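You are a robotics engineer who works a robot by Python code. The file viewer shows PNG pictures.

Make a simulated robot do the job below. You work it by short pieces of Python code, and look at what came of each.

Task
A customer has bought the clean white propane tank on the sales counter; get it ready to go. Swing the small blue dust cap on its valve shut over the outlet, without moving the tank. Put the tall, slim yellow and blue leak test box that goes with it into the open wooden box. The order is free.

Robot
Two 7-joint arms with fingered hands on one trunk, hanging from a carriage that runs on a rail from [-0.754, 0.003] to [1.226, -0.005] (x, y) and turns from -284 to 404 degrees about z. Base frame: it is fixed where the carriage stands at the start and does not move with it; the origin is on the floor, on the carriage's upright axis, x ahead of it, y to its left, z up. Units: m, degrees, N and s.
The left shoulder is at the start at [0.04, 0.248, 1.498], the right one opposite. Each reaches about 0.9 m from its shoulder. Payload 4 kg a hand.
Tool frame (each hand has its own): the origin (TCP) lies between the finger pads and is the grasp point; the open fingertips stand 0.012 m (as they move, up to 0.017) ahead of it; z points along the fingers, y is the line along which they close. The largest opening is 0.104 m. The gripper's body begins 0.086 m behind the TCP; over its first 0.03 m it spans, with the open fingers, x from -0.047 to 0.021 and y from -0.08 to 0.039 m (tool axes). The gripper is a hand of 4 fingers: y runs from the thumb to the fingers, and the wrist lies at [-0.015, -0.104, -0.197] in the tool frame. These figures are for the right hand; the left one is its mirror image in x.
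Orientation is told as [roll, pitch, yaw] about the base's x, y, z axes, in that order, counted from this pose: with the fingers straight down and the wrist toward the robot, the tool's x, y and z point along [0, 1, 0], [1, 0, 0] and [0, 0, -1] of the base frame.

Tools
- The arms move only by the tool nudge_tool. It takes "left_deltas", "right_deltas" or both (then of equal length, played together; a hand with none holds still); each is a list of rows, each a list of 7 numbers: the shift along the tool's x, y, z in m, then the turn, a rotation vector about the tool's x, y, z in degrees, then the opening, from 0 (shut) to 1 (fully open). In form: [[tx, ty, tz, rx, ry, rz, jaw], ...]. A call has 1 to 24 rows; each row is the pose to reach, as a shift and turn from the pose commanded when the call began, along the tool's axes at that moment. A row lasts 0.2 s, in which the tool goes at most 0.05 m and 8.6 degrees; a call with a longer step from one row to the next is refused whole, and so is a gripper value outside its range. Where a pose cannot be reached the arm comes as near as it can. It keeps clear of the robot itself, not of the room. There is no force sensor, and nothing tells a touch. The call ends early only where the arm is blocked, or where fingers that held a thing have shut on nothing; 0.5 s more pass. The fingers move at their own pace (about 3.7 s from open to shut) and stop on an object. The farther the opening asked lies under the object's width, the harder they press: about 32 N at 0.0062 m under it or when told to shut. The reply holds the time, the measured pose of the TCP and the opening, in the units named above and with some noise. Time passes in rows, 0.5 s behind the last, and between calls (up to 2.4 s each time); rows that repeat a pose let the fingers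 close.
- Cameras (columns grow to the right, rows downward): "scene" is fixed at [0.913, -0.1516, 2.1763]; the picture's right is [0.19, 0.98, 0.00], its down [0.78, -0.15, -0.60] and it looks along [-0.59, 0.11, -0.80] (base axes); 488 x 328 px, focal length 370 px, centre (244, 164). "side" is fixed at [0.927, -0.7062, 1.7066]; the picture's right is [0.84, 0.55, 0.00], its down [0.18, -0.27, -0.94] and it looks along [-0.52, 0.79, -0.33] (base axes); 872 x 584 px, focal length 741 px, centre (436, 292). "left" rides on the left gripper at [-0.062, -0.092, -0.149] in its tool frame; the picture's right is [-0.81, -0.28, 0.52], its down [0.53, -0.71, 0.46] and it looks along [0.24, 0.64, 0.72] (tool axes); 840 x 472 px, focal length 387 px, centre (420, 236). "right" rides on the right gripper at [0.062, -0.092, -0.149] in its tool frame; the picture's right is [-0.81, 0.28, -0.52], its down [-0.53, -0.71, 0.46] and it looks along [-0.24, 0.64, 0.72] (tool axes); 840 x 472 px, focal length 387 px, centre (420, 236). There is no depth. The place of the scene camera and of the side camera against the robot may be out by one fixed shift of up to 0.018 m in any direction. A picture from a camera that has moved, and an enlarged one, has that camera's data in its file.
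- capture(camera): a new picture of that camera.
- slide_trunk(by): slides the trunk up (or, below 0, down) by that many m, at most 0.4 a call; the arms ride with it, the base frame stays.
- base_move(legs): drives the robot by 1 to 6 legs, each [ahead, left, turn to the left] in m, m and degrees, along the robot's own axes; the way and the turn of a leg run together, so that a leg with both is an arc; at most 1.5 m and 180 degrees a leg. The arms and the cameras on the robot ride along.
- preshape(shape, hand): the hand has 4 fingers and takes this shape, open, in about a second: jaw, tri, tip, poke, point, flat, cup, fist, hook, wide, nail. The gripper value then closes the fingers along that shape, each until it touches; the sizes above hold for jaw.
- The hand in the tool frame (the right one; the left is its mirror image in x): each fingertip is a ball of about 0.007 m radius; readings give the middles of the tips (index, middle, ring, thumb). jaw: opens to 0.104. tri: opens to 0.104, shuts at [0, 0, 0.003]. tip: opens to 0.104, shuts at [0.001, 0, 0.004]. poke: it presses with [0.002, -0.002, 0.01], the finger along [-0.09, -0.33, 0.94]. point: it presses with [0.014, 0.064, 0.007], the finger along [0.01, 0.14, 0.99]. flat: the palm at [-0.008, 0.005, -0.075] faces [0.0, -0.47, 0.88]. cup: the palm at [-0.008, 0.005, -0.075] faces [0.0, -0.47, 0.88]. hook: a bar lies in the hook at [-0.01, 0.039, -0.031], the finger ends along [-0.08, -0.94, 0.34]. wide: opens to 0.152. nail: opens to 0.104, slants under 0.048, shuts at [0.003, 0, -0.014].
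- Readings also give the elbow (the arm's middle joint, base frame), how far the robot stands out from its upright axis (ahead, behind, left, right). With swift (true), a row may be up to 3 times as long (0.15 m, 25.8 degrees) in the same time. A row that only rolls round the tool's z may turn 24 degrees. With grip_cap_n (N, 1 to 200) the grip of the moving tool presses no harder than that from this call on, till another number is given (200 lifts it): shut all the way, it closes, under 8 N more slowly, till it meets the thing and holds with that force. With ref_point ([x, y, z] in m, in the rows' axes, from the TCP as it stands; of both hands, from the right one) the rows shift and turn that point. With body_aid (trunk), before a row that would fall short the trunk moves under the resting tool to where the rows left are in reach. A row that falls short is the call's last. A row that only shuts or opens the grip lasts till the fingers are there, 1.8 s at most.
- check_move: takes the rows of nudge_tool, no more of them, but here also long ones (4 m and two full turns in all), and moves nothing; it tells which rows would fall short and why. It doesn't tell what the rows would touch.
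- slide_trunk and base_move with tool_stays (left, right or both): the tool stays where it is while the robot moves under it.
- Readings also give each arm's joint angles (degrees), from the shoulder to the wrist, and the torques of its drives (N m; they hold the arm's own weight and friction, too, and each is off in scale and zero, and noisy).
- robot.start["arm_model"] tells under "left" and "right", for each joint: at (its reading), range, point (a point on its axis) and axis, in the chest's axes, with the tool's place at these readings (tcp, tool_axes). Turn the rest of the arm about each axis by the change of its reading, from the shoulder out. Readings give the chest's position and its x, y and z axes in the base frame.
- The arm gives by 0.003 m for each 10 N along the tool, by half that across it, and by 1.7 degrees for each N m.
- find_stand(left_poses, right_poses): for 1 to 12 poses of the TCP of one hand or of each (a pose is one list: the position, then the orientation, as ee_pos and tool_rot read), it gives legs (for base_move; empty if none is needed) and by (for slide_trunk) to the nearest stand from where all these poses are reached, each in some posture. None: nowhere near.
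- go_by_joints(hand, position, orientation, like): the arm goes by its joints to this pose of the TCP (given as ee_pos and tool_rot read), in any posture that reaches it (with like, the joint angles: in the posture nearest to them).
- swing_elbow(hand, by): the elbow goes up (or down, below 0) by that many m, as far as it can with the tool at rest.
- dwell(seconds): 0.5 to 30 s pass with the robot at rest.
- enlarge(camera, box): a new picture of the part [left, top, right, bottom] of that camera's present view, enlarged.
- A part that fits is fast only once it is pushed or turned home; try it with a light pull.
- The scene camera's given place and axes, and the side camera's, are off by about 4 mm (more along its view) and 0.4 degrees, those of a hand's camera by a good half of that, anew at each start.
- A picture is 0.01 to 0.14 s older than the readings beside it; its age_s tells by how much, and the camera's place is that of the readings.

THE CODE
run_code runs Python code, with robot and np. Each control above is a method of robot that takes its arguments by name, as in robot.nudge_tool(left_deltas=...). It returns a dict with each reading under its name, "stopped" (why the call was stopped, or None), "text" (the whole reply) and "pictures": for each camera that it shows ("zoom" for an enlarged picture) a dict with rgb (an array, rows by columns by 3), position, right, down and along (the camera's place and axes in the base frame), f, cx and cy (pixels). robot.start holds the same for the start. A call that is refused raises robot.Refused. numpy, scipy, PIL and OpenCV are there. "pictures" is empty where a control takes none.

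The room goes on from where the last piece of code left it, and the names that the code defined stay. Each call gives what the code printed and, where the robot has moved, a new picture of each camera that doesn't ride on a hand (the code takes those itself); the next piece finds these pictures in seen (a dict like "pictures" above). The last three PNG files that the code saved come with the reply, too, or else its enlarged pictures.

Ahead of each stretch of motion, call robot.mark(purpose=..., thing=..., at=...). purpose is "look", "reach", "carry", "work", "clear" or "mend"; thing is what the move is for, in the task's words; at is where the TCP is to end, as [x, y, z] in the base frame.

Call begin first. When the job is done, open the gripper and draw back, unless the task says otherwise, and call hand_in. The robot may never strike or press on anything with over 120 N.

Request:
begin()

```text
The code runs in /workdir/runs/start0.
clock: 0.0
left_ee_pos: [0.3016, 0.3475, 1.5595]
left_tool_rot: [0.0, 0.0, 0.0]
left_gripper_width: 0.1038
left_shape: jaw
left_fingertips: [[-0.0058, 0.0583, 0.0033], [0.0111, 0.0589, 0.0043], [0.0277, 0.0601, -0.0002], [0.0006, -0.0592, 0.0023]]
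left_joint angles: [37.8, 84.3, 23.0, 133.9, -77.3, 111.0, -134.9]
left_joint torques: [5.34, 8.44, 3.93, -3.38, -0.41, -0.54, 0.06]
left_elbow: [0.0737, 0.5729, 1.4977]
right_ee_pos: [0.639, -0.4014, 1.5781]
right_tool_rot: [0.0, 0.0, 0.0]
right_gripper_width: 0.1038
right_shape: jaw
right_fingertips: [[0.0051, 0.0584, 0.0029], [-0.0106, 0.059, 0.004], [-0.0276, 0.0593, 0.0006], [-0.0004, -0.0593, 0.002]]
right_joint angles: [91.6, 44.0, -40.9, 69.1, 58.4, -100.4, 11.3]
right_joint torques: [17.85, 0.31, 6.07, 2.93, -0.18, 0.77, -0.06]
right_elbow: [0.2874, -0.4623, 1.5286]
trunk travel left (down, up): [-0.62, 0.143]
robot x, y, heading: [-0.0015, -0.003, 0.1]
stands out: [0.716, 0.094, 0.646, 0.539]
chest position: [0.0004, -0.0004, 1.4983]
chest axes: [[1.0, 0.0, 0.0], [0.0, 1.0, 0.0], [0.0, 0.0, 1.0]]
at 0 s; pictures: scene, side
```

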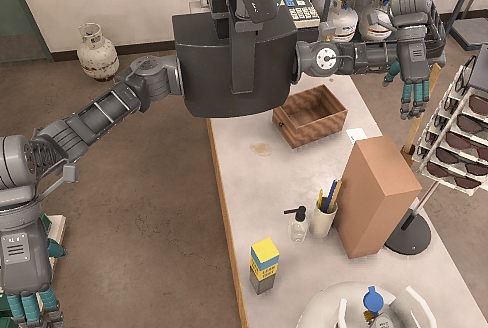

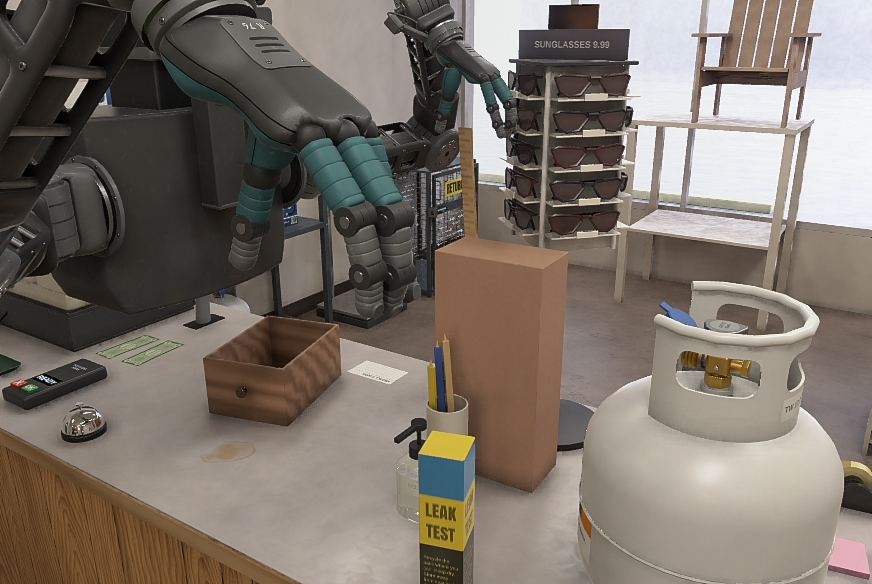

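```python
from PIL import Image
import json
print(robot.start.keys())
print(json.dumps(robot.start['arm_model'],default=lambda o:o.tolist()))
for k,v in robot.start['pictures'].items():
    print(k,{a:b for a,b in v.items() if a!='rgb'})
z1=robot.enlarge(camera='side',box=[640,260,840,420])
z2=robot.enlarge(camera='scene',box=[320,255,440,328])
z3=robot.enlarge(camera='scene',box=[220,190,350,310])
for z in (z1,z2,z3):
    print({a:(b if a!='rgb' else b.shape) for a,b in z['pictures']['zoom'].items()})
```

```text
dict_keys(['stopped', 'text', 'clock', 'left_ee_pos', 'left_tool_rot', 'left_gripper_width', 'left_shape', 'left_fingertips', 'left_joint angles', 'left_joint torques', 'left_elbow', 'right_ee_pos', 'right_tool_rot', 'right_gripper_width', 'right_shape', 'right_fingertips', 'right_joint angles', 'right_joint torques', 'right_elbow', 'trunk travel left (down, up)', 'robot x, y, heading', 'stands out', 'chest position', 'chest axes', 'pictures', 'arm_model'])
{"left": {"at": [37.77, 84.26, 22.97, 133.85, -77.3, 110.99, -134.93], "range": [[-66.0, 170.0], [-23.0, 147.0], [-147.0, 147.0], [2.0, 144.0], [-164.0, 164.0], [-115.0, 115.0], [-172.0, 172.0]], "point": [[0.04, 0.1765, 0.0], [0.04, 0.2483, 0.0], [0.046, 0.3451, -0.0077], [0.075, 0.5723, 0.0011], [0.1217, 0.5209, 0.0948], [0.196, 0.3628, 0.258], [0.2291, 0.3628, 0.214]], "axis": [[0.0, -1.0, 0.0], [0.7905, 0.0, 0.6125], [-0.0613, -0.995, 0.0791], [0.8696, -0.0921, -0.4851], [-0.3109, 0.6612, -0.6828], [0.5655, 0.7061, 0.4262], [-0.6019, -0.0001, 0.7986]], "slides": [false, false, false, false, false, false, false], "tcp": [0.3005, 0.3478, 0.0607], "tool_axes": [[0.0001, 1.0, 0.0001], [1.0, -0.0001, 0.0001], [0.0001, 0.0001, -1.0]]}, "right": {"at": [91.6, 43.95, -40.89, 69.11, 58.4, -100.44, 11.31], "range":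 [[-66.0, 170.0], [-23.0, 147.0], [-147.0, 147.0], [2.0, 144.0], [-164.0, 164.0], [-115.0, 115.0], [-172.0, 172.0]], "point": [[0.04, -0.1765, 0.0], [0.04, -0.2483, 0.0], [0.11, -0.3158, 0.002], [0.2868, -0.459, 0.0302], [0.3771, -0.4624, 0.1039], [0.5352, -0.4163, 0.2772], [0.5682, -0.4163, 0.2333]], "axis": [[0.0, -1.0, 0.0], [0.028, 0.0, -0.9996], [0.7196, -0.6941, 0.0202], [-0.5428, -0.5442, 0.6397], [0.6611, 0.1929, 0.7251], [0.1568, -0.9806, 0.1179], [0.6017, 0.0002, -0.7987]], "slides": [false, false, false, false, false, false, false], "tcp": [0.6396, -0.4013, 0.08], "tool_axes": [[-0.0001, 1.0, 0.0001], [1.0, 0.0001, -0.0001], [-0.0001, 0.0001, -1.0]]}}
scene {'position': array([ 0.913 , -0.1516,  2.1763]), 'right': array([0.1859, 0.9826, 0.    ]), 'down': array([ 0.7827, -0.1481, -0.6045]), 'along': array([-0.5939,  0.1124, -0.7966]), 'f': 369.6, 'cx': 244.0, 'cy': 164.0, 'age_s': 0.035}
right {'position': array([ 0.5472, -0.3401,  1.7265]), 'right': array([ 0.2751, -0.8101,  0.5177]), 'down': array([-0.7139, -0.5328, -0.4543]), 'along': array([ 0.644 , -0.2446, -0.7249]), 'f': 386.7, 'cx': 420.0, 'cy': 236.0, 'age_s': 0.036}
left {'position': array([0.2087, 0.2869, 1.7087]), 'right': array([-0.2757, -0.8103, -0.517 ]), 'down': array([-0.7135,  0.533 , -0.4549]), 'along': array([ 0.6441,  0.2436, -0.7251]), 'f': 386.7, 'cx': 420.0, 'cy': 236.0, 'age_s': 0.017}
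side {'position': array([ 0.927 , -0.7062,  1.7066]), 'right': array([0.8369, 0.5474, 0.    ]), 'down': array([ 0.1793, -0.2741, -0.9448]), 'along': array([-0.5172,  0.7907, -0.3275]), 'f': 741.0, 'cx': 436.0, 'cy': 292.0, 'age_s': 0.031}
{'position': array([ 0.927 , -0.7062,  1.7066]), 'right': array([0.8369, 0.5474, 0.    ]), 'down': array([ 0.1793, -0.2741, -0.9448]), 'along': array([-0.5172,  0.7907, -0.3275]), 'f': 2704.5, 'cx': -673.6, 'cy': 116.8, 'age_s': 0.031, 'rgb': (584, 872, 3)}
{'position': array([ 0.913 , -0.1516,  2.1763]), 'right': array([0.1859, 0.9826, 0.    ]), 'down': array([ 0.7827, -0.1481, -0.6045]), 'along': array([-0.5939,  0.1124, -0.7966]), 'f': 1503.2, 'cx': -309.1, 'cy': -338.9, 'age_s': 0.035, 'rgb': (328, 488, 3)}
{'position': array([ 0.913 , -0.1516,  2.1763]), 'right': array([0.1859, 0.9826, 0.    ]), 'down': array([ 0.7827, -0.1481, -0.6045]), 'along': array([-0.5939,  0.1124, -0.7966]), 'f': 1010.3, 'cx': 131.9, 'cy': -71.1, 'age_s': 0.035, 'rgb': (328, 488, 3)}
at 0 s; pictures: 002_zoom.png, 003_zoom.png, 004_zoom.png
```

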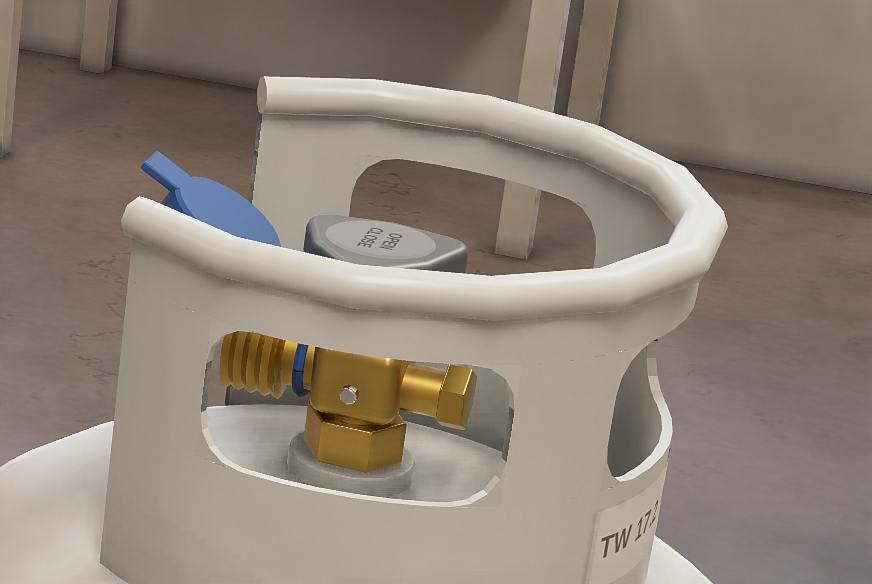

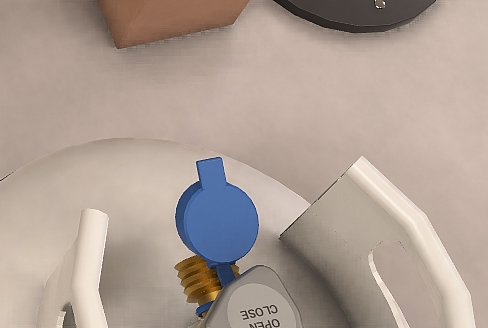

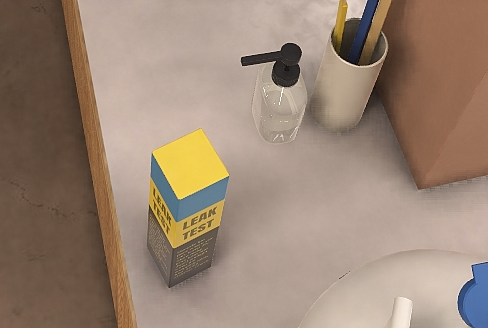

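```python
S=robot.start['pictures']
Z1,Z2,Z3=[z['pictures']['zoom'] for z in (z1,z2,z3)]
Image.fromarray(S['right']['rgb']).save('r0.png');Image.fromarray(S['left']['rgb']).save('l0.png')
Image.fromarray(S['scene']['rgb']).resize((1464,984),Image.LANCZOS).save('s0.png')
```

```text
at 0 s; pictures: r0.png, l0.png, s0.png
```

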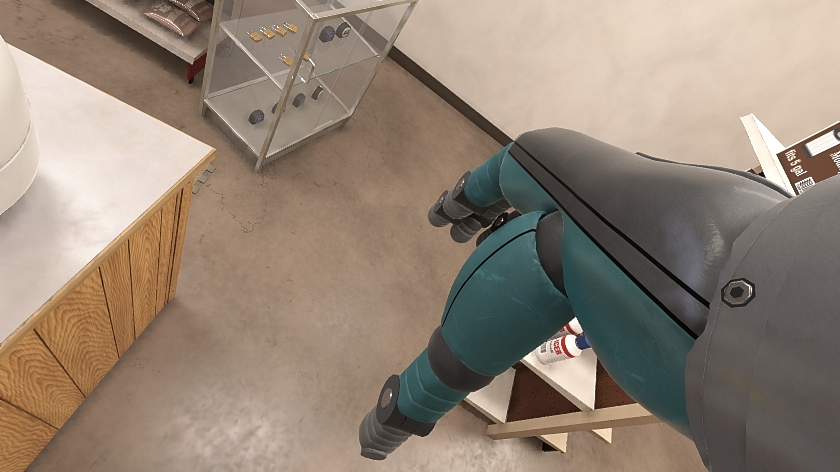

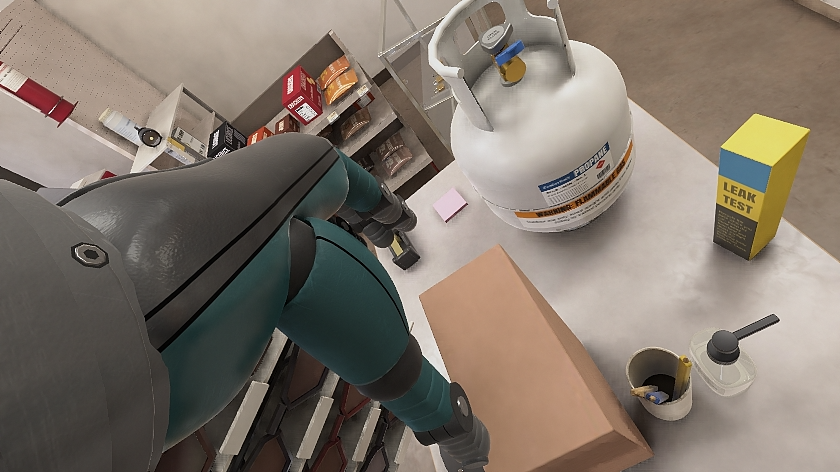

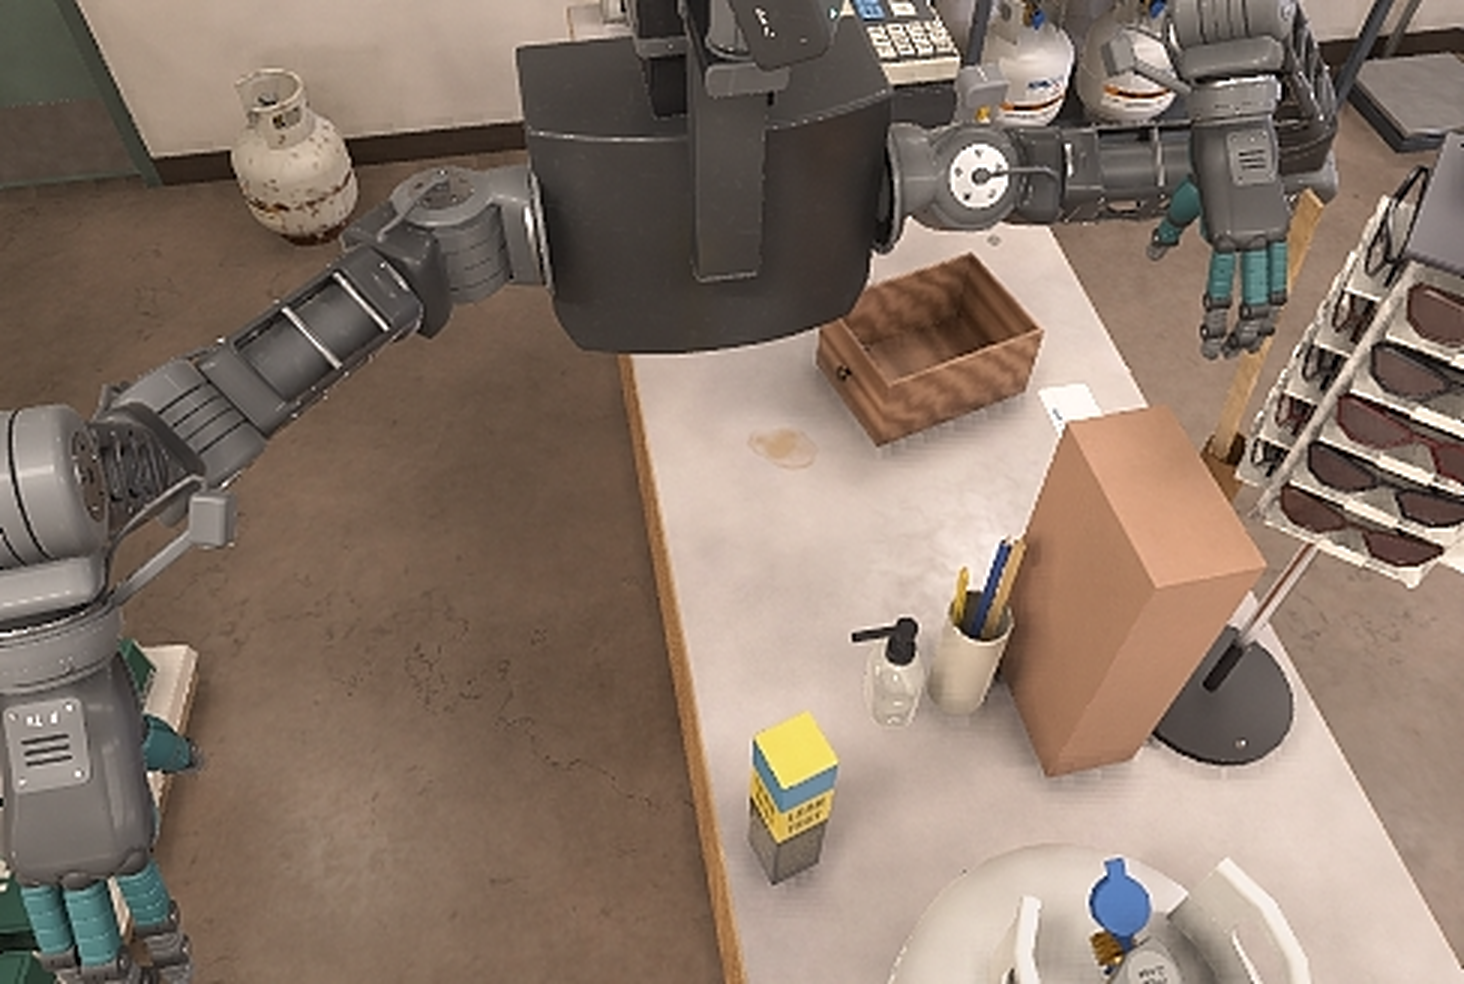

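```python
def zoom(cam,box,name=None):
    z=robot.enlarge(camera=cam,box=box)['pictures']['zoom']
    if name: Image.fromarray(z['rgb']).save(name)
    return z
ZL1=zoom('left',[440,0,580,100],'a.png')
ZL2=zoom('left',[630,100,840,275],'b.png')
ZS2=zoom('side',[340,410,560,584],'c.png')
def ray(p,u,v):
    d=p['along']+p['right']*(u-p['cx'])/p['f']+p['down']*(v-p['cy'])/p['f']
    return np.array(p['position'],float),d/np.linalg.norm(d)
def tri(*obs):
    A=np.zeros((3,3));b=np.zeros(3);rs=[ray(*o) for o in obs]
    for o,d in rs:
        M=np.eye(3)-np.outer(d,d);A+=M;b+=M@o
    x=np.linalg.solve(A,b)
    return x,[round(float(np.linalg.norm(np.cross(x-o,d))),4) for o,d in rs]
def proj(p,x):
    d=np.array(x)-p['position'];z=d@p['along']
    return np.array([p['cx']+p['f']*(d@p['right'])/z,p['cy']+p['f']*(d@p['down'])/z])
def onz(p,u,v,z):
    o,d=ray(p,u,v);return o+d*(z-o[2])/d[2]
np.set_printoptions(precision=4,suppress=True)
```

```text
at 0 s; pictures: a.png, b.png, c.png
```

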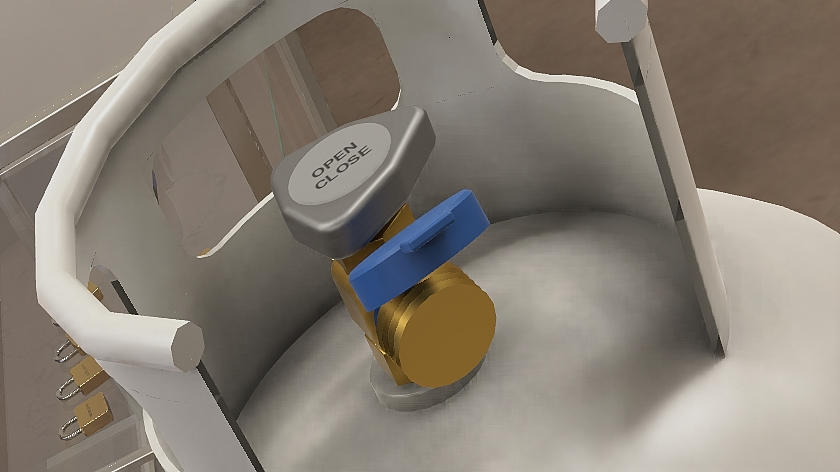

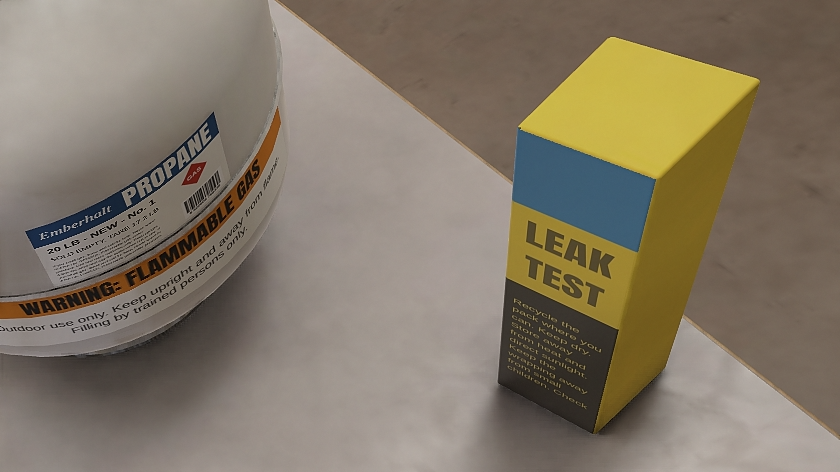

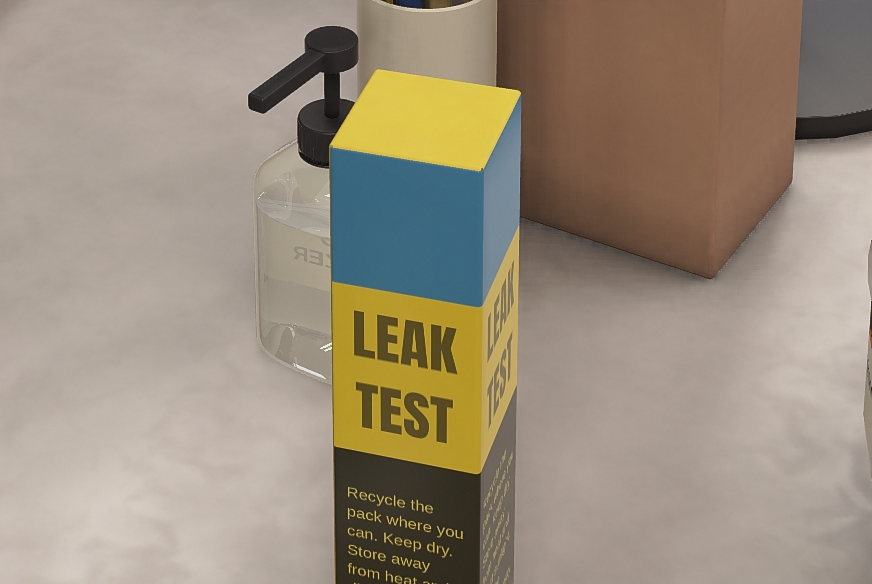

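```python
pts={}
for n,a,b,c in [('A',(151,153),(331,147),(760,79)),('B',(200,128),(376,69),(657,179)),('C',(229,175),(521,91),(518,127)),('D',(179,200),(483,170),(612,37))]:
    print(n,tri((Z3,*a),(ZS2,*b),(ZL2,*c)),tri((Z3,*a),(ZS2,*b)),tri((Z3,*a),(ZL2,*c)),tri((ZS2,*b),(ZL2,*c)))
print('tab tip',tri((Z1,150,158),(Z2,208,160),(ZL1,430,233)),tri((Z1,150,158),(Z2,208,160)),tri((Z1,150,158),(ZL1,430,233)),tri((Z2,208,160),(ZL1,430,233)))
print('collar end +y',tri((Z1,262,95),(Z2,355,167),(ZL1,187,345)))
print('collar end -y',tri((Z1,133,217),(Z2,94,213),(ZL1,620,15)))
print('wheel centre',tri((Z1,380,240),(Z2,260,320),(ZL1,339,165)))
ZW1=zoom('scene',[255,70,375,160],'a.png')
ZW2=zoom('side',[180,300,380,434],'b.png')
ZC=zoom('scene',[345,278,400,328],'c.png')
```

```text
A (array([ 0.4682, -0.0428,  1.2034]), [0.0102, 0.0089, 0.006]) (array([ 0.4795, -0.0523,  1.22  ]), [0.0051, 0.0051]) (array([ 0.4702, -0.0477,  1.188 ]), [0.0004, 0.0004]) (array([ 0.461 , -0.0351,  1.2073]), [0.0008, 0.0008])
B (array([0.4505, 0.0143, 1.2036]), [0.0103, 0.0089, 0.006]) (array([0.4623, 0.003 , 1.2206]), [0.0048, 0.0048]) (array([0.4523, 0.0103, 1.1876]), [0.0007, 0.0007]) (array([0.4437, 0.0219, 1.2079]), [0.0007, 0.0007])
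C (array([0.5075, 0.031 , 1.2039]), [0.0099, 0.0087, 0.0058]) (array([0.5174, 0.0201, 1.2201]), [0.005, 0.005]) (array([0.5103, 0.0276, 1.1889]), [0.0007, 0.0007]) (array([0.5005, 0.0382, 1.208 ]), [0.0011, 0.0011])
D (array([ 0.524 , -0.0254,  1.2039]), [0.0097, 0.0086, 0.0059]) (array([ 0.5336, -0.0347,  1.2198]), [0.0049, 0.0049]) (array([ 0.5267, -0.0297,  1.1893]), [0.0, 0.0]) (array([ 0.5168, -0.0181,  1.2074]), [0.0013, 0.0013])
tab tip (array([0.6915, 0.1746, 1.3835]), [0.0083, 0.0089, 0.0055]) (array([0.6958, 0.1623, 1.3945]), [0.0053, 0.0053]) (array([0.6841, 0.1814, 1.3867]), [0.0018, 0.0018]) (array([0.6968, 0.1744, 1.3744]), [0.0033, 0.0033])
collar end +y (array([0.7101, 0.2464, 1.3897]), [0.0085, 0.0094, 0.0051])
collar end -y (array([0.7087, 0.1019, 1.3906]), [0.0076, 0.0077, 0.0047])
wheel centre (array([0.7695, 0.1741, 1.3708]), [0.0083, 0.0092, 0.0055])
at 0 s; pictures: a.png, b.png, c.png
```

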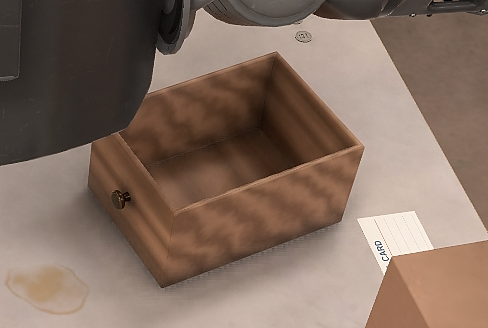

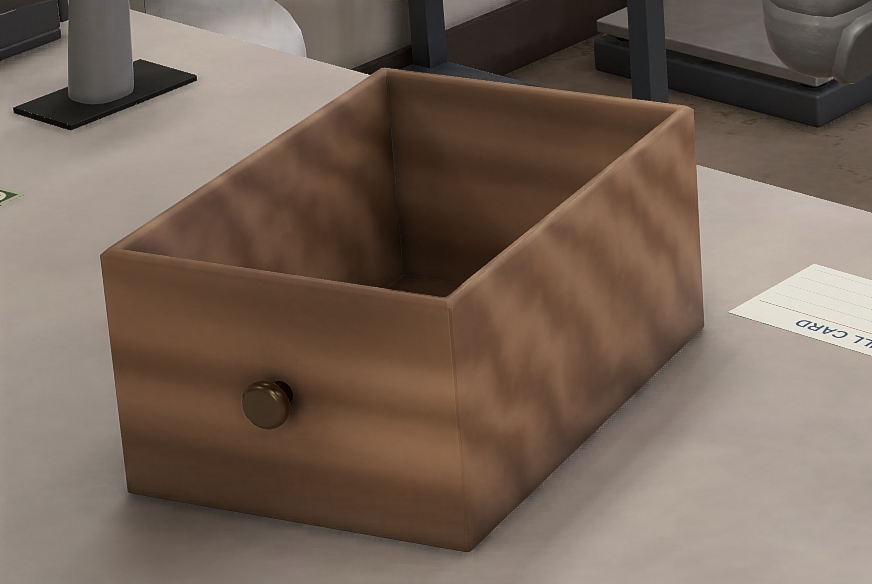

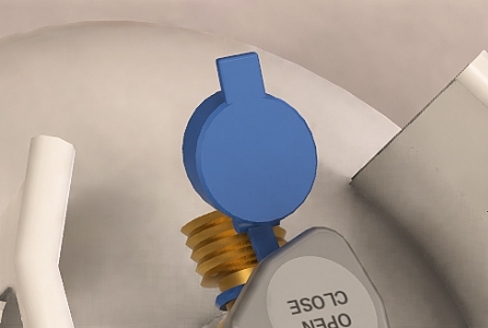

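```python
from PIL import ImageDraw
from scipy.spatial.transform import Rotation as Rot
R0=np.array([[0,1,0],[1,0,0],[0,0,-1.]]).T
def Rof(rpy): return Rot.from_euler('xyz',rpy,degrees=True).as_matrix()@R0
def rpyof(R): return Rot.from_matrix(R@R0.T).as_euler('xyz',degrees=True)
def tips(st,h):
    return np.array(st[h+'_ee_pos'])+np.array(st[h+'_fingertips'])@Rof(st[h+'_tool_rot']).T
def overlay(p,P,name,r=0.007,col=(255,0,0)):
    im=Image.fromarray(p['rgb']);d=ImageDraw.Draw(im)
    for x in P:
        u,v=proj(p,x);rr=r*p['f']/((np.array(x)-p['position'])@p['along'])
        if rr>0: d.ellipse([u-rr,v-rr,u+rr,v+rr],outline=col)
    im.save(name)
st=robot.start
T1=zoom('side',[210,190,430,338]);overlay(T1,tips(st,'right'),'a.png')
T2=zoom('side',[410,70,540,157]);overlay(T2,tips(st,'left'),'b.png')
T3=zoom('scene',[360,55,460,125]);overlay(T3,tips(st,'left'),'c.png')
```

```text
at 0 s; pictures: a.png, b.png, c.png
```

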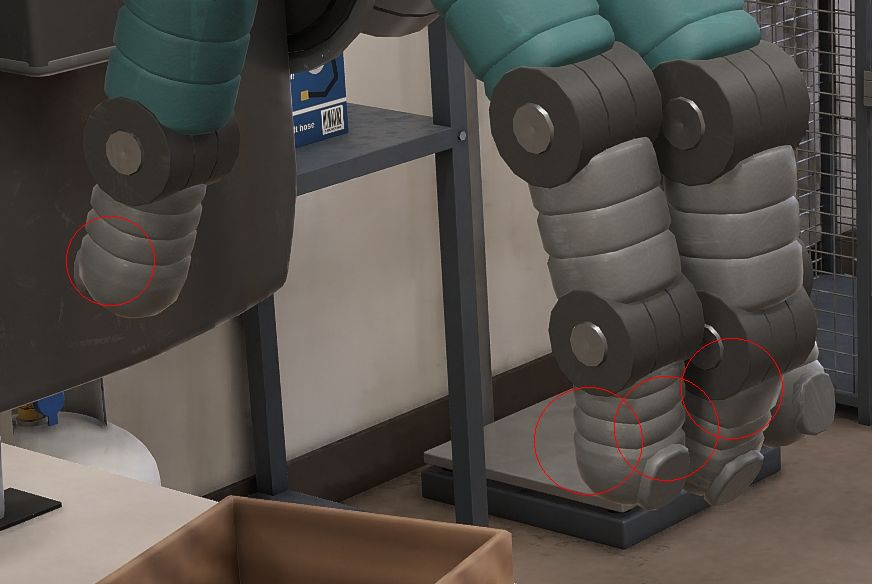

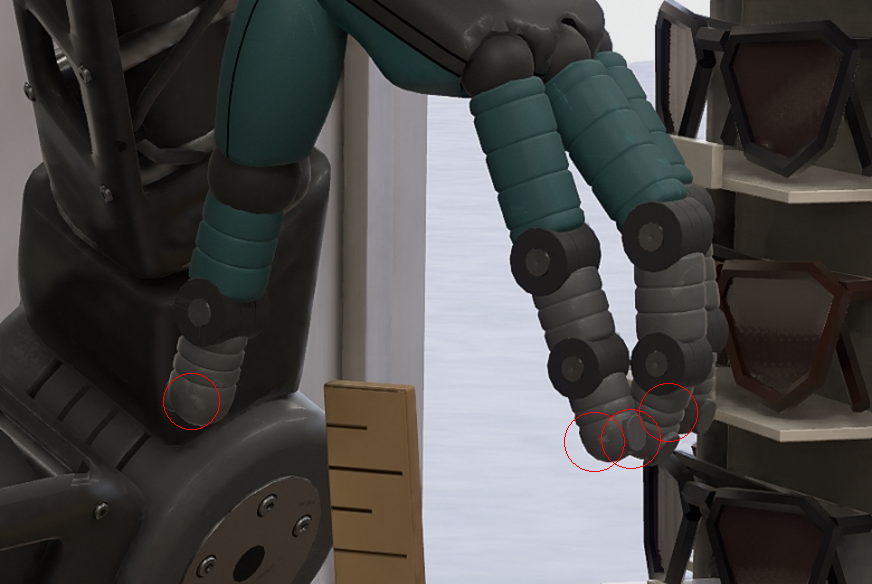

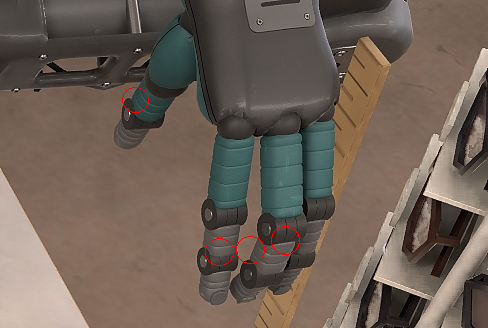

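```python
from scipy.optimize import least_squares
def corr(p,c):
    q=dict(p);R=Rot.from_rotvec(c[3:6]).as_matrix()
    q['position']=np.array(p['position'])+c[:3]
    for k in('right','down','along'):q[k]=R@np.array(p[k])
    return q
tr,tl=tips(st,'right'),tips(st,'left')
known=[('side',T1,(133,272),tr[3]),('side',T1,(626,462),tr[2]),('side',T2,(203,402),tl[3]),('side',T2,(608,437),tl[0]),
('scene',T3,(127,137),tl[3]),('scene',T3,(214,290),tl[0]),('scene',T3,(245,288),tl[1])]
F={}
for n,a,b,c in [('A',(151,153),(331,147),(760,79)),('B',(200,128),(376,69),(657,179)),('C',(229,175),(521,91),(518,127)),('D',(179,200),(483,170),(612,37))]:
    F[n]=[('scene',Z3,a),('side',ZS2,b),('left',ZL2,c)]
F['tab']=[('side',Z1,(150,158)),('scene',ZC,(237,56)),('left',ZL1,(428,231))]
F['col+']=[('side',Z1,(262,95)),('scene',Z2,(355,167)),('left',ZL1,(187,345))]
F['col-']=[('side',Z1,(131,217)),('scene',Z2,(94,213)),('left',ZL1,(621,15))]
F['wheel']=[('side',Z1,(380,240)),('scene',Z2,(262,318)),('left',ZL1,(339,165))]
F['w_nr']=[('side',ZW2,(450,303)),('scene',ZW1,(174,213))]
F['w_fr']=[('side',ZW2,(693,107)),('scene',ZW1,(364,147))]
F['w_fl']=[('side',ZW2,(384,68)),('scene',ZW1,(277,51))]
F['w_nr_b']=[('side',ZW2,(469,552)),('scene',ZW1,(162,288))]
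F['w_fr_b']=[('side',ZW2,(704,325)),('scene',ZW1,(340,221))]
F['w_nl_b']=[('side',ZW2,(128,492)),('scene',ZW1,(88,185))]
F['knob']=[('side',ZW2,(265,405)),('scene',ZW1,(117,200))]
F['brown_b']=[('side',ZS2,(711,279)),('scene',Z3,(419,190))]
F['pump']=[('side',ZS2,(331,36)),('scene',Z3,(291,51)),('left',S['left'],(723,341))]
names=list(F);cams=['scene','side','left']
def res(x):
    C={c:x[6*i:6*i+6] for i,c in enumerate(cams)};r=[]
    for c in cams:
        r+=list(C[c][:3]/(0.0025 if c=='left' else 0.011))+list(C[c][3:]/np.radians(0.25 if c=='left' else 0.4))
    def e(c,p,uv,X,s):
        q=corr(p,C[c]);z=(X-q['position'])@q['along'];return list((proj(q,X)-uv)*z/q['f']/s)
    for c,p,uv,X in known:r+=e(c,p,uv,X,0.0015)
    for i,n in enumerate(names):
        for c,p,uv in F[n]:r+=e(c,p,uv,x[18+3*i:21+3*i],0.001)
    return np.array(r)
x0=np.r_[np.zeros(18),np.concatenate([tri(*[(p,*uv) for c,p,uv in F[n]])[0] for n in names])]
so=least_squares(res,x0,x_scale=0.01);print(so.cost,np.abs(so.fun).max())
CC={c:so.x[6*i:6*i+6] for i,c in enumerate(cams)}
for c in cams:print(c,CC[c][:3],np.degrees(CC[c][3:]))
P={n:so.x[18+3*i:21+3*i] for i,n in enumerate(names)}
for n in P:print(n,P[n])
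```

```text
6.976841984574012 1.2399601997701866
scene [-0.0134  0.002   0.0026] [ 0.496   0.2989 -0.0643]
side [-0.0069  0.0007  0.0016] [-0.1691  0.0306 -0.1233]
left [-0.0009 -0.0021  0.0008] [-0.1643  0.0253  0.0269]
A [ 0.4589 -0.0383  1.21  ]
B [0.4415 0.0184 1.2105]
C [0.4979 0.0349 1.2105]
D [ 0.5142 -0.0211  1.2102]
tab [0.6806 0.1783 1.3884]
col+ [0.6995 0.249  1.3942]
col- [0.6972 0.106  1.3946]
wheel [0.7581 0.1779 1.375 ]
w_nr [-0.0772  0.2607  1.0715]
w_fr [-0.1395  0.5082  1.0718]
w_fl [-0.3213  0.4621  1.0712]
w_nr_b [-0.0774  0.2615  0.9409]
w_fr_b [-0.1392  0.5077  0.9446]
w_nl_b [-0.2604  0.2142  0.9406]
knob [-0.1632  0.2215  1.0119]
brown_b [0.4511 0.3228 0.9416]
pump [0.3181 0.1663 1.1186]
at 0 s; pictures: none, as the robot has not moved
```

```python
def cz(p,c):return corr(p,CC[c])
print('B bottom',onz(cz(ZL2,'left'),596,434,0.941),'C bottom',onz(cz(ZL2,'left'),498,384,0.941),'D bottom',onz(cz(Z3,'scene'),170,288,0.941))
for z in np.arange(0.93,1.0,0.01):
    print(z,proj(cz(ZL2,'left'),[*P['B'][:2],z]),proj(cz(Z3,'scene'),[*P['D'][:2],z]))
ZV=zoom('side',[650,285,770,405],'a.png')
ZL3=zoom('left',[410,0,650,240],'b.png')
ZW3=zoom('side',[0,220,400,490],'c.png')
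```

```text
B bottom [0.4414 0.0172 0.941 ] C bottom [0.4971 0.0352 0.941 ] D bottom [ 0.5145 -0.0196  0.941 ]
0.93 [591.9203 442.2772] [168.4646 291.001 ]
0.9400000000000001 [593.5589 435.7476] [168.7626 288.3197]
0.9500000000000001 [595.235  429.0693] [169.0645 285.6035]
0.9600000000000001 [596.9496 422.2372] [169.3704 282.8519]
0.9700000000000001 [598.7042 415.2457] [169.6802 280.064 ]
0.9800000000000001 [600.5002 408.0893] [169.9942 277.2392]
0.9900000000000001 [602.3391 400.7621] [170.3124 274.3766]
at 0 s; pictures: a.png, b.png, c.png
```

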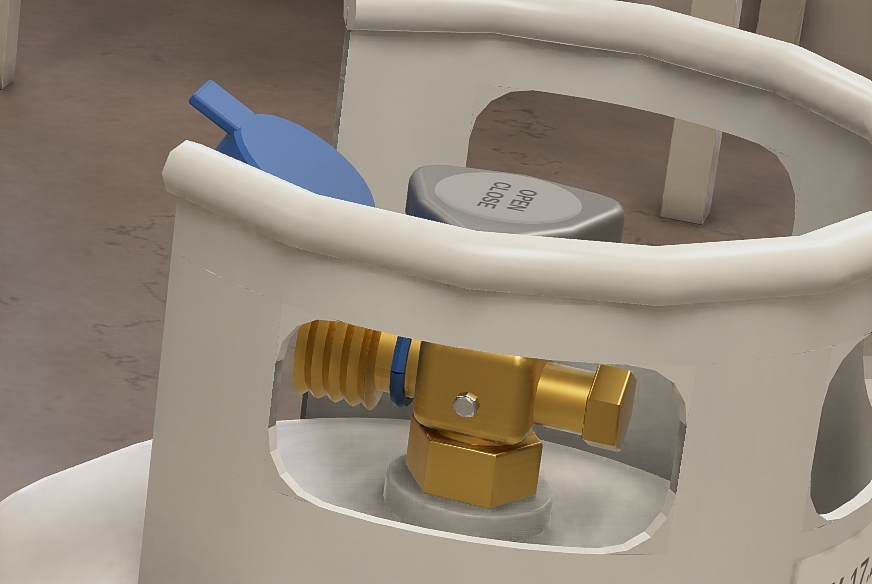

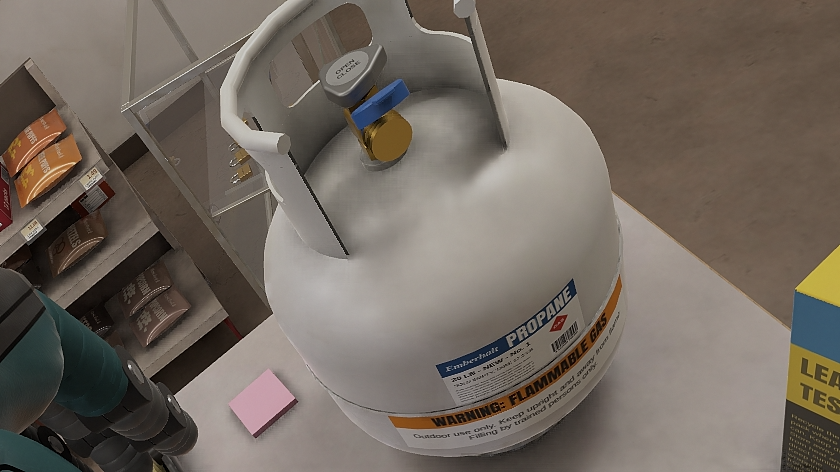

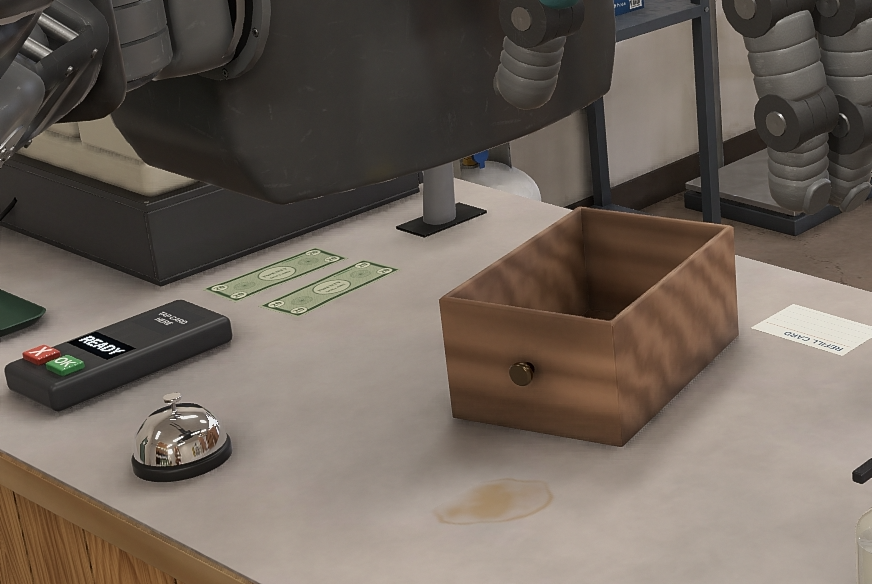

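```python
sc,sd,lf=cz(S['scene'],'scene'),cz(S['side'],'side'),cz(S['left'],'left')
print('brown top')
for a,b in [((1156/3,588/3),(543,269)),((1265/3,566/3),(568,251)),((1165/3,405/3),(466,237)),((1069/3,422/3),(435,251))]:
    print(tri((sc,*a),(sd,*b)))
print('yardstick top',tri((cz(T3,'scene'),372,46),(cz(T2,'side'),371,385)))
print('rack base centre',onz(sc,1222/3,700/3,0.955))
print('pens',tri((sc,1018/3,541/3),(sd,445,336)))
print('register corner',onz(cz(ZW3,'side'),162,285,0.941),onz(cz(ZW3,'side'),420,190,0.941),'pole',onz(cz(ZW3,'side'),440,220,0.941),'bell',onz(cz(ZW3,'side'),182,455,0.941))
ZA=zoom('scene',[390,30,488,230],'a.png')
ZB=zoom('side',[440,0,700,260],'b.png')
ZD=zoom('scene',[230,0,380,100],'c.png')
```

```text
brown top
(array([0.4518, 0.3221, 1.3566]), [0.0001, 0.0001])
(array([0.4495, 0.425 , 1.3607]), [0.0002, 0.0002])
(array([0.2511, 0.4205, 1.3577]), [0.0003, 0.0003])
(array([0.2515, 0.3188, 1.3552]), [0.0011, 0.0011])
yardstick top (array([0.1746, 0.5396, 1.5381]), [0.0017, 0.0017])
rack base centre [0.3997 0.5644 0.955 ]
pens (array([0.2958, 0.2802, 1.2215]), [0.0003, 0.0003])
register corner [-0.8045  0.2472  0.941 ] [-0.806   0.6282  0.941 ] pole [-0.6939  0.5672  0.941 ] bell [-0.4177  0.0238  0.941 ]
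at 0 s; pictures: a.png, b.png, c.png
```

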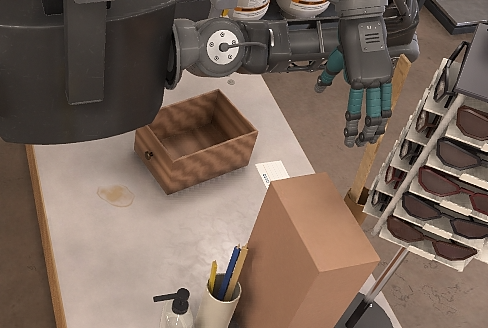

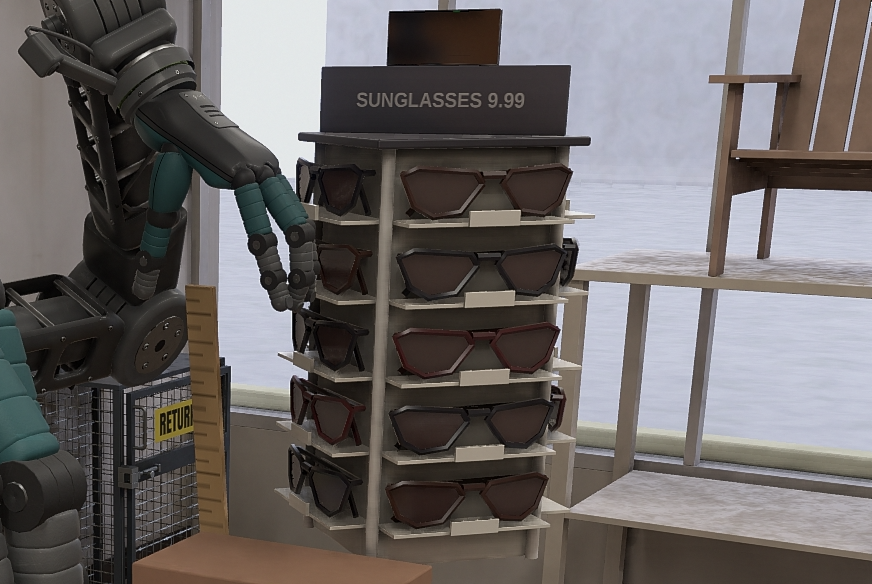

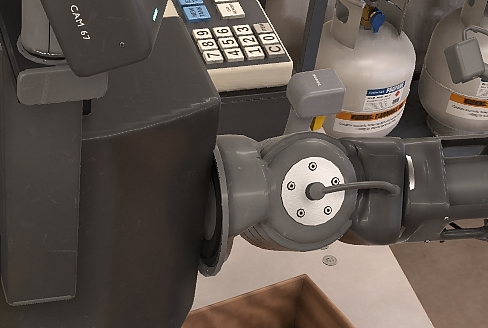

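```python
zc,zv,zl=cz(ZC,'scene'),cz(ZV,'side'),cz(ZL1,'left')
def onplane(p,u,v,x0,n):
    o,d=ray(p,u,v);return o+d*((np.array(x0)-o)@n)/(d@n)
ax=P['col+']-P['col-'];ax[2]=0;ax/=np.linalg.norm(ax);print('hinge axis',ax)
mid=np.array([0.70,0.178,1.35])
for n,p,uv in [('disc centre',zc,(256,157)),('hinge',zc,(258,226)),('disc top',zc,(245,93)),('disc low',zc,(265,222)),('tab tip top',zc,(238,57)),('tab tip side',zv,(202,88)),('tab root side',zv,(247,121)),('outlet centre',zl,(447,337))]:
    print(n,onplane(p,*uv,mid,ax))
def circ(c,n,r,k=200):
    n=n/np.linalg.norm(n);a=np.cross(n,ax);a/=np.linalg.norm(a);b=np.cross(n,a)
    t=np.linspace(0,2*np.pi,k);return c+r*(np.outer(np.cos(t),a)+np.outer(np.sin(t),b))
def projs(p,X):
    d=np.array(X)-p['position'];z=d@p['along']
    return np.c_[p['cx']+p['f']*(d@p['right'])/z,p['cy']+p['f']*(d@p['down'])/z]
out=np.cross([0,0,1],ax)
E=[(zc,[(196,150),(205,120),(290,107),(317,160),(305,200),(265,222),(225,210),(202,182)]),(zv,[(255,114),(290,121),(330,143),(360,175),(374,203),(235,135),(243,155)]),(zl,[(349,273),(468,189)])]
def r2(x):
    n=out*np.cos(x[3])+np.array([0,0,1])*np.sin(x[3]);C=circ(x[:3],n,x[4],3000);r=[]
    for p,L in E:
        U=projs(p,C)
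        r+=[np.min(np.linalg.norm(U-q,axis=1)) for q in L]
    return r
s2=least_squares(r2,[0.705,0.178,1.37,np.radians(130),0.02],x_scale=[.01,.01,.01,.3,.01],diff_step=1e-4);print(s2.x,np.degrees(s2.x[3]),np.round(s2.fun,1))
E2=[(zl,[(495,320),(470,289),(440,293),(410,320),(399,352),(415,380),(445,387),(480,362)]),(zv,[(296,335),(293,360),(295,385)])]
def r3(x):
    C=circ(x[:3],out,x[3],3000);r=[]
    for p,L in E2:
        U=projs(p,C)
        r+=[np.min(np.linalg.norm(U-q,axis=1)) for q in L]
    return r
s3=least_squares(r3,[0.715,0.178,1.325,0.013],x_scale=.01,diff_step=1e-4);print(s3.x,np.round(s3.fun,1))
def lines(p,Ls,name,sc_=1):
    im=Image.fromarray(p['rgb']);im=im.resize((im.width*sc_,im.height*sc_),Image.LANCZOS);d=ImageDraw.Draw(im)
    for L in Ls:d.line([tuple(q) for q in projs(p,L)*sc_],fill=(255,0,0))
    im.save(name)
x=s2.x;n=out*np.cos(x[3])+np.array([0,0,1])*np.sin(x[3])
Ls=[circ(x[:3],n,x[4]),circ(x[:3]-0.011*n,n,x[4]),circ(s3.x[:3],out,s3.x[3])]
lines(zc,Ls,'a.png',2);lines(zv,Ls,'b.png');lines(zl,Ls,'c.png')
```

```text
hinge axis [0.016  0.9999 0.    ]
disc centre [0.7082 0.1779 1.3717]
hinge [0.7247 0.1776 1.352 ]
disc top [0.6907 0.1781 1.3825]
disc low [0.7254 0.1776 1.359 ]
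tab tip top [0.6806 0.1783 1.3879]
tab tip side [0.6814 0.1783 1.3889]
tab root side [0.6936 0.1781 1.3824]
outlet centre [0.7158 0.1777 1.3286]
[0.709  0.1771 1.3737 2.0504 0.0201] 117.47905921287632 [1.2 1.6 0.4 0.6 0.5 0.9 1.1 0.3 1.4 0.4 1.5 0.9 0.3 1.7 0.1 0.5 0.2]
[0.7161 0.1777 1.3279 0.016 ] [0.3 0.7 0.2 0.5 1.1 2.2 1.6 0.8 1.3 0.2 2.1]
at 0 s; pictures: a.png, b.png, c.png
```

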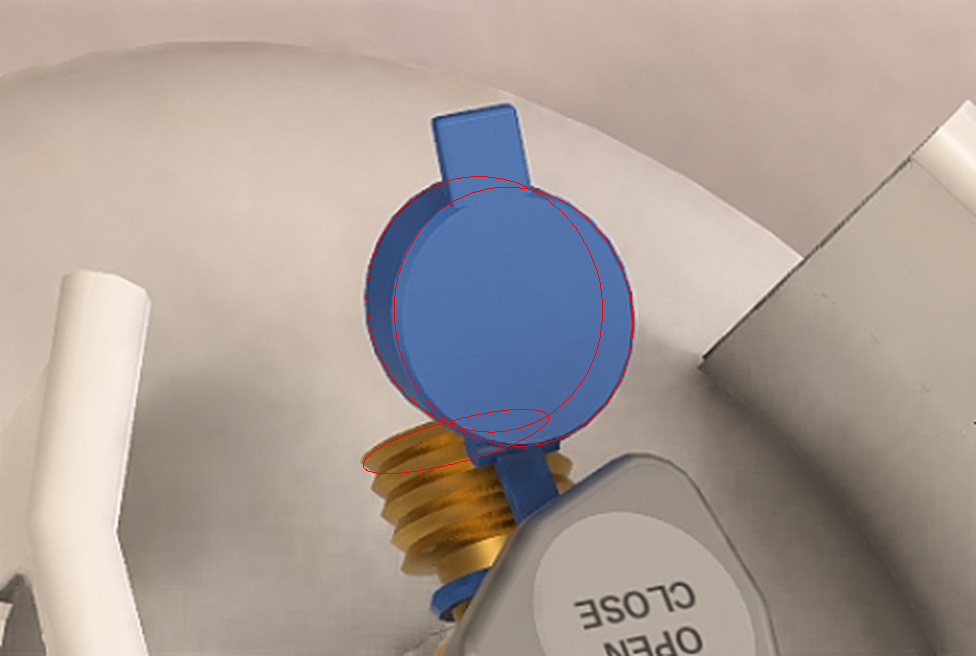

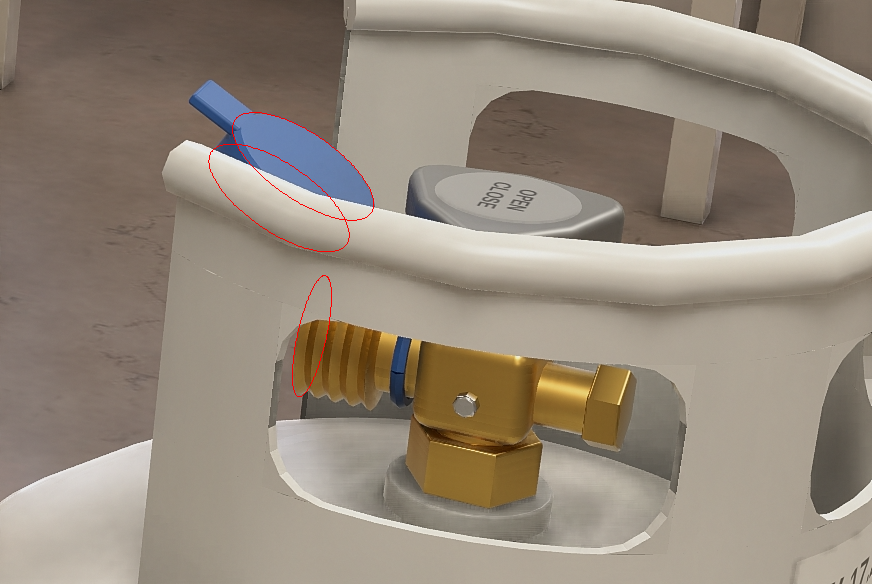

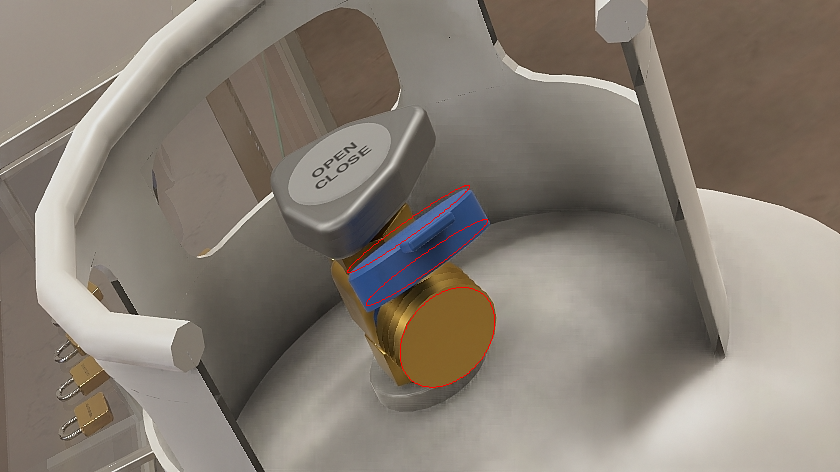

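```python
from scipy.spatial.transform import Slerp
from scipy.special import comb
cmd={'p':np.array([0.6395,-0.4014,1.5781]),'R':Rof([0,0,0])}
def bez(Ps,t):
    n=len(Ps)-1;return sum(comb(n,i)*t**i*(1-t)**(n-i)*np.array(p,float) for i,p in enumerate(Ps))
def ease(n):
    t=np.arange(1,n+1)/n;return 3*t**2-2*t**3
def path(ctrl,R1,n,p0=None,Ra=None):
    p0=cmd['p'] if p0 is None else p0;Ra=cmd['R'] if Ra is None else Ra
    sl=Slerp([0,1],Rot.from_matrix([Ra,R1]))
    return [(bez([p0]+list(ctrl),s),sl(min(s,1)).as_matrix()) for s in ease(n)]
def rows(poses,jaw):
    js=np.broadcast_to(jaw,len(poses))
    return [[*map(float,cmd['R'].T@(p-cmd['p'])),*map(float,Rot.from_matrix(cmd['R'].T@R).as_rotvec(degrees=True)),float(j)] for (p,R),j in zip(poses,js)]
def steps(poses):
    L=[(cmd['p'],cmd['R'])]+poses
    return max(np.linalg.norm(a[0]-b[0]) for a,b in zip(L,L[1:])),max(np.degrees(Rot.from_matrix(a[1].T@b[1]).magnitude()) for a,b in zip(L,L[1:]))
def show(r):
    for k in ['stopped','clock','right_ee_pos','right_tool_rot','right_gripper_width','right_shape','right_fingertips','right_joint angles','right_joint torques','right_elbow','left_ee_pos','left_elbow','chest position','robot x, y, heading']:
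        print(k,np.array(r[k]).tolist() if k in r else None)
def go(poses,jaw,**kw):
    global last
    last=robot.nudge_tool(right_deltas=rows(poses,jaw),**kw)
    cmd['p'],cmd['R']=poses[-1];show(last);print('cmd',cmd['p'],rpyof(cmd['R']));print(last['text'].split('clock')[0][:400])
    return last
TIP=np.array([0.014,0.063,0.0])
Rc=Rof([0,-27,8])
H=np.array([0.7235,0.1775,1.351])
def tipat(th,a=0.031,b=0.020):
    t=np.radians(th);return H+a*(out*np.sin(t)+np.array([0,0,-np.cos(t)]))+b*(out*np.cos(t)+np.array([0,0,np.sin(t)]))
pre=np.array([0.706,0.1778,1.415])-Rc@TIP
app=path([[0.62,-0.1,1.57],pre+[0,0,0.09],pre],Rc,21)
print(steps(app),pre)
print(robot.check_move(right_deltas=rows(app[1::2]+[app[-1]]+[(tipat(t)-Rc@TIP,Rc) for t in (119,90,60,30,0)]+[(np.array([0.55,0.10,1.33]),Rc),(np.array([0.478,0.0,1.26]),Rof([0,0,16.8])),(np.array([0.478,0.0,1.175]),Rof([0,0,16.8])),(np.array([0.478,0.0,1.35]),Rof([0,0,16.8]))],1))['text'])
```

```text
(np.float64(0.05148233192276621), np.float64(2.0084189122148093)) [0.6524 0.1561 1.3864]
every row is in reach
right fingertips at the last pose, as now bent (base frame): [[0.532, 0.023, 1.347], [0.538, 0.007, 1.346], [0.543, -0.01, 1.35], [0.422, -0.017, 1.348]]
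at 0 s; pictures: scene, side
```

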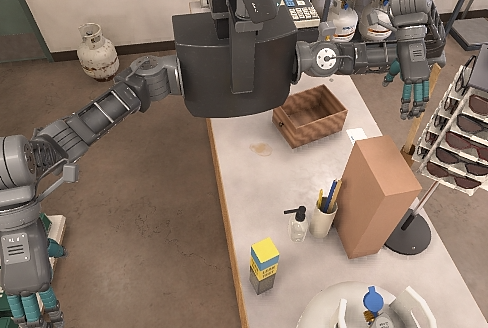

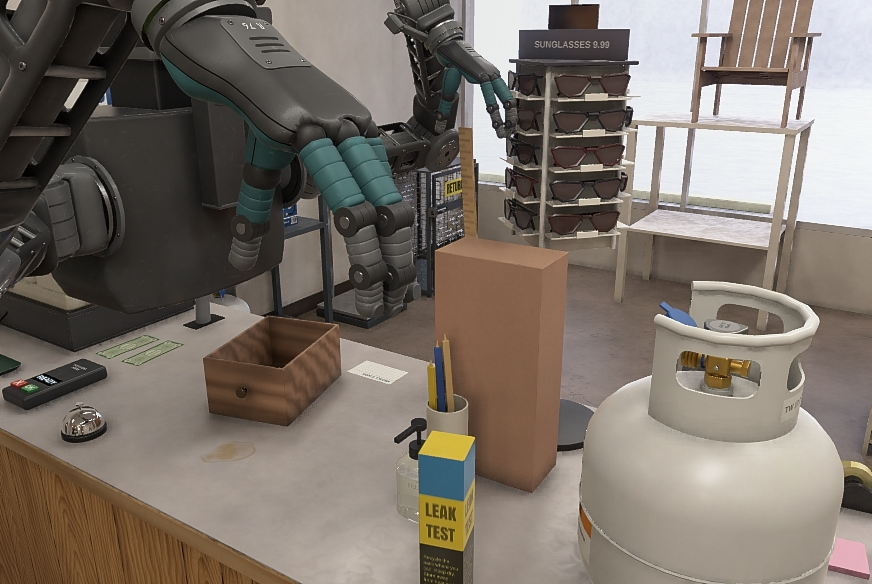

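```python
robot.mark(purpose='reach',thing='small blue dust cap',at=pre.tolist())
last=robot.preshape(shape='point',hand='right');show(last)
pr=robot.capture(camera='right')['pictures']['right'];overlay(pr,tips(last,'right'),'a.png')
```

```text
stopped None
clock 1.6
right_ee_pos [0.6389, -0.4014, 1.5781]
right_tool_rot [0.0, 0.0, 0.0]
right_gripper_width 0.0
right_shape point
right_fingertips [[0.0134, 0.0657, -0.002], [-0.0093, -0.0085, -0.0541], [-0.024, -0.0104, -0.059], [0.018, 0.0349, -0.0282]]
right_joint angles [91.6, 44.0, -40.9, 69.1, 58.4, -100.4, 11.3]
right_joint torques [18.22, 0.64, 6.49, 2.37, -0.11, 0.64, 0.21]
right_elbow [0.2874, -0.4623, 1.5286]
left_ee_pos [0.3016, 0.3475, 1.5595]
left_elbow [0.0737, 0.5729, 1.4977]
chest position [0.0004, -0.0004, 1.4983]
robot x, y, heading [-0.0015, -0.003, 0.1]
at 2 s; pictures: scene, side, a.png
```

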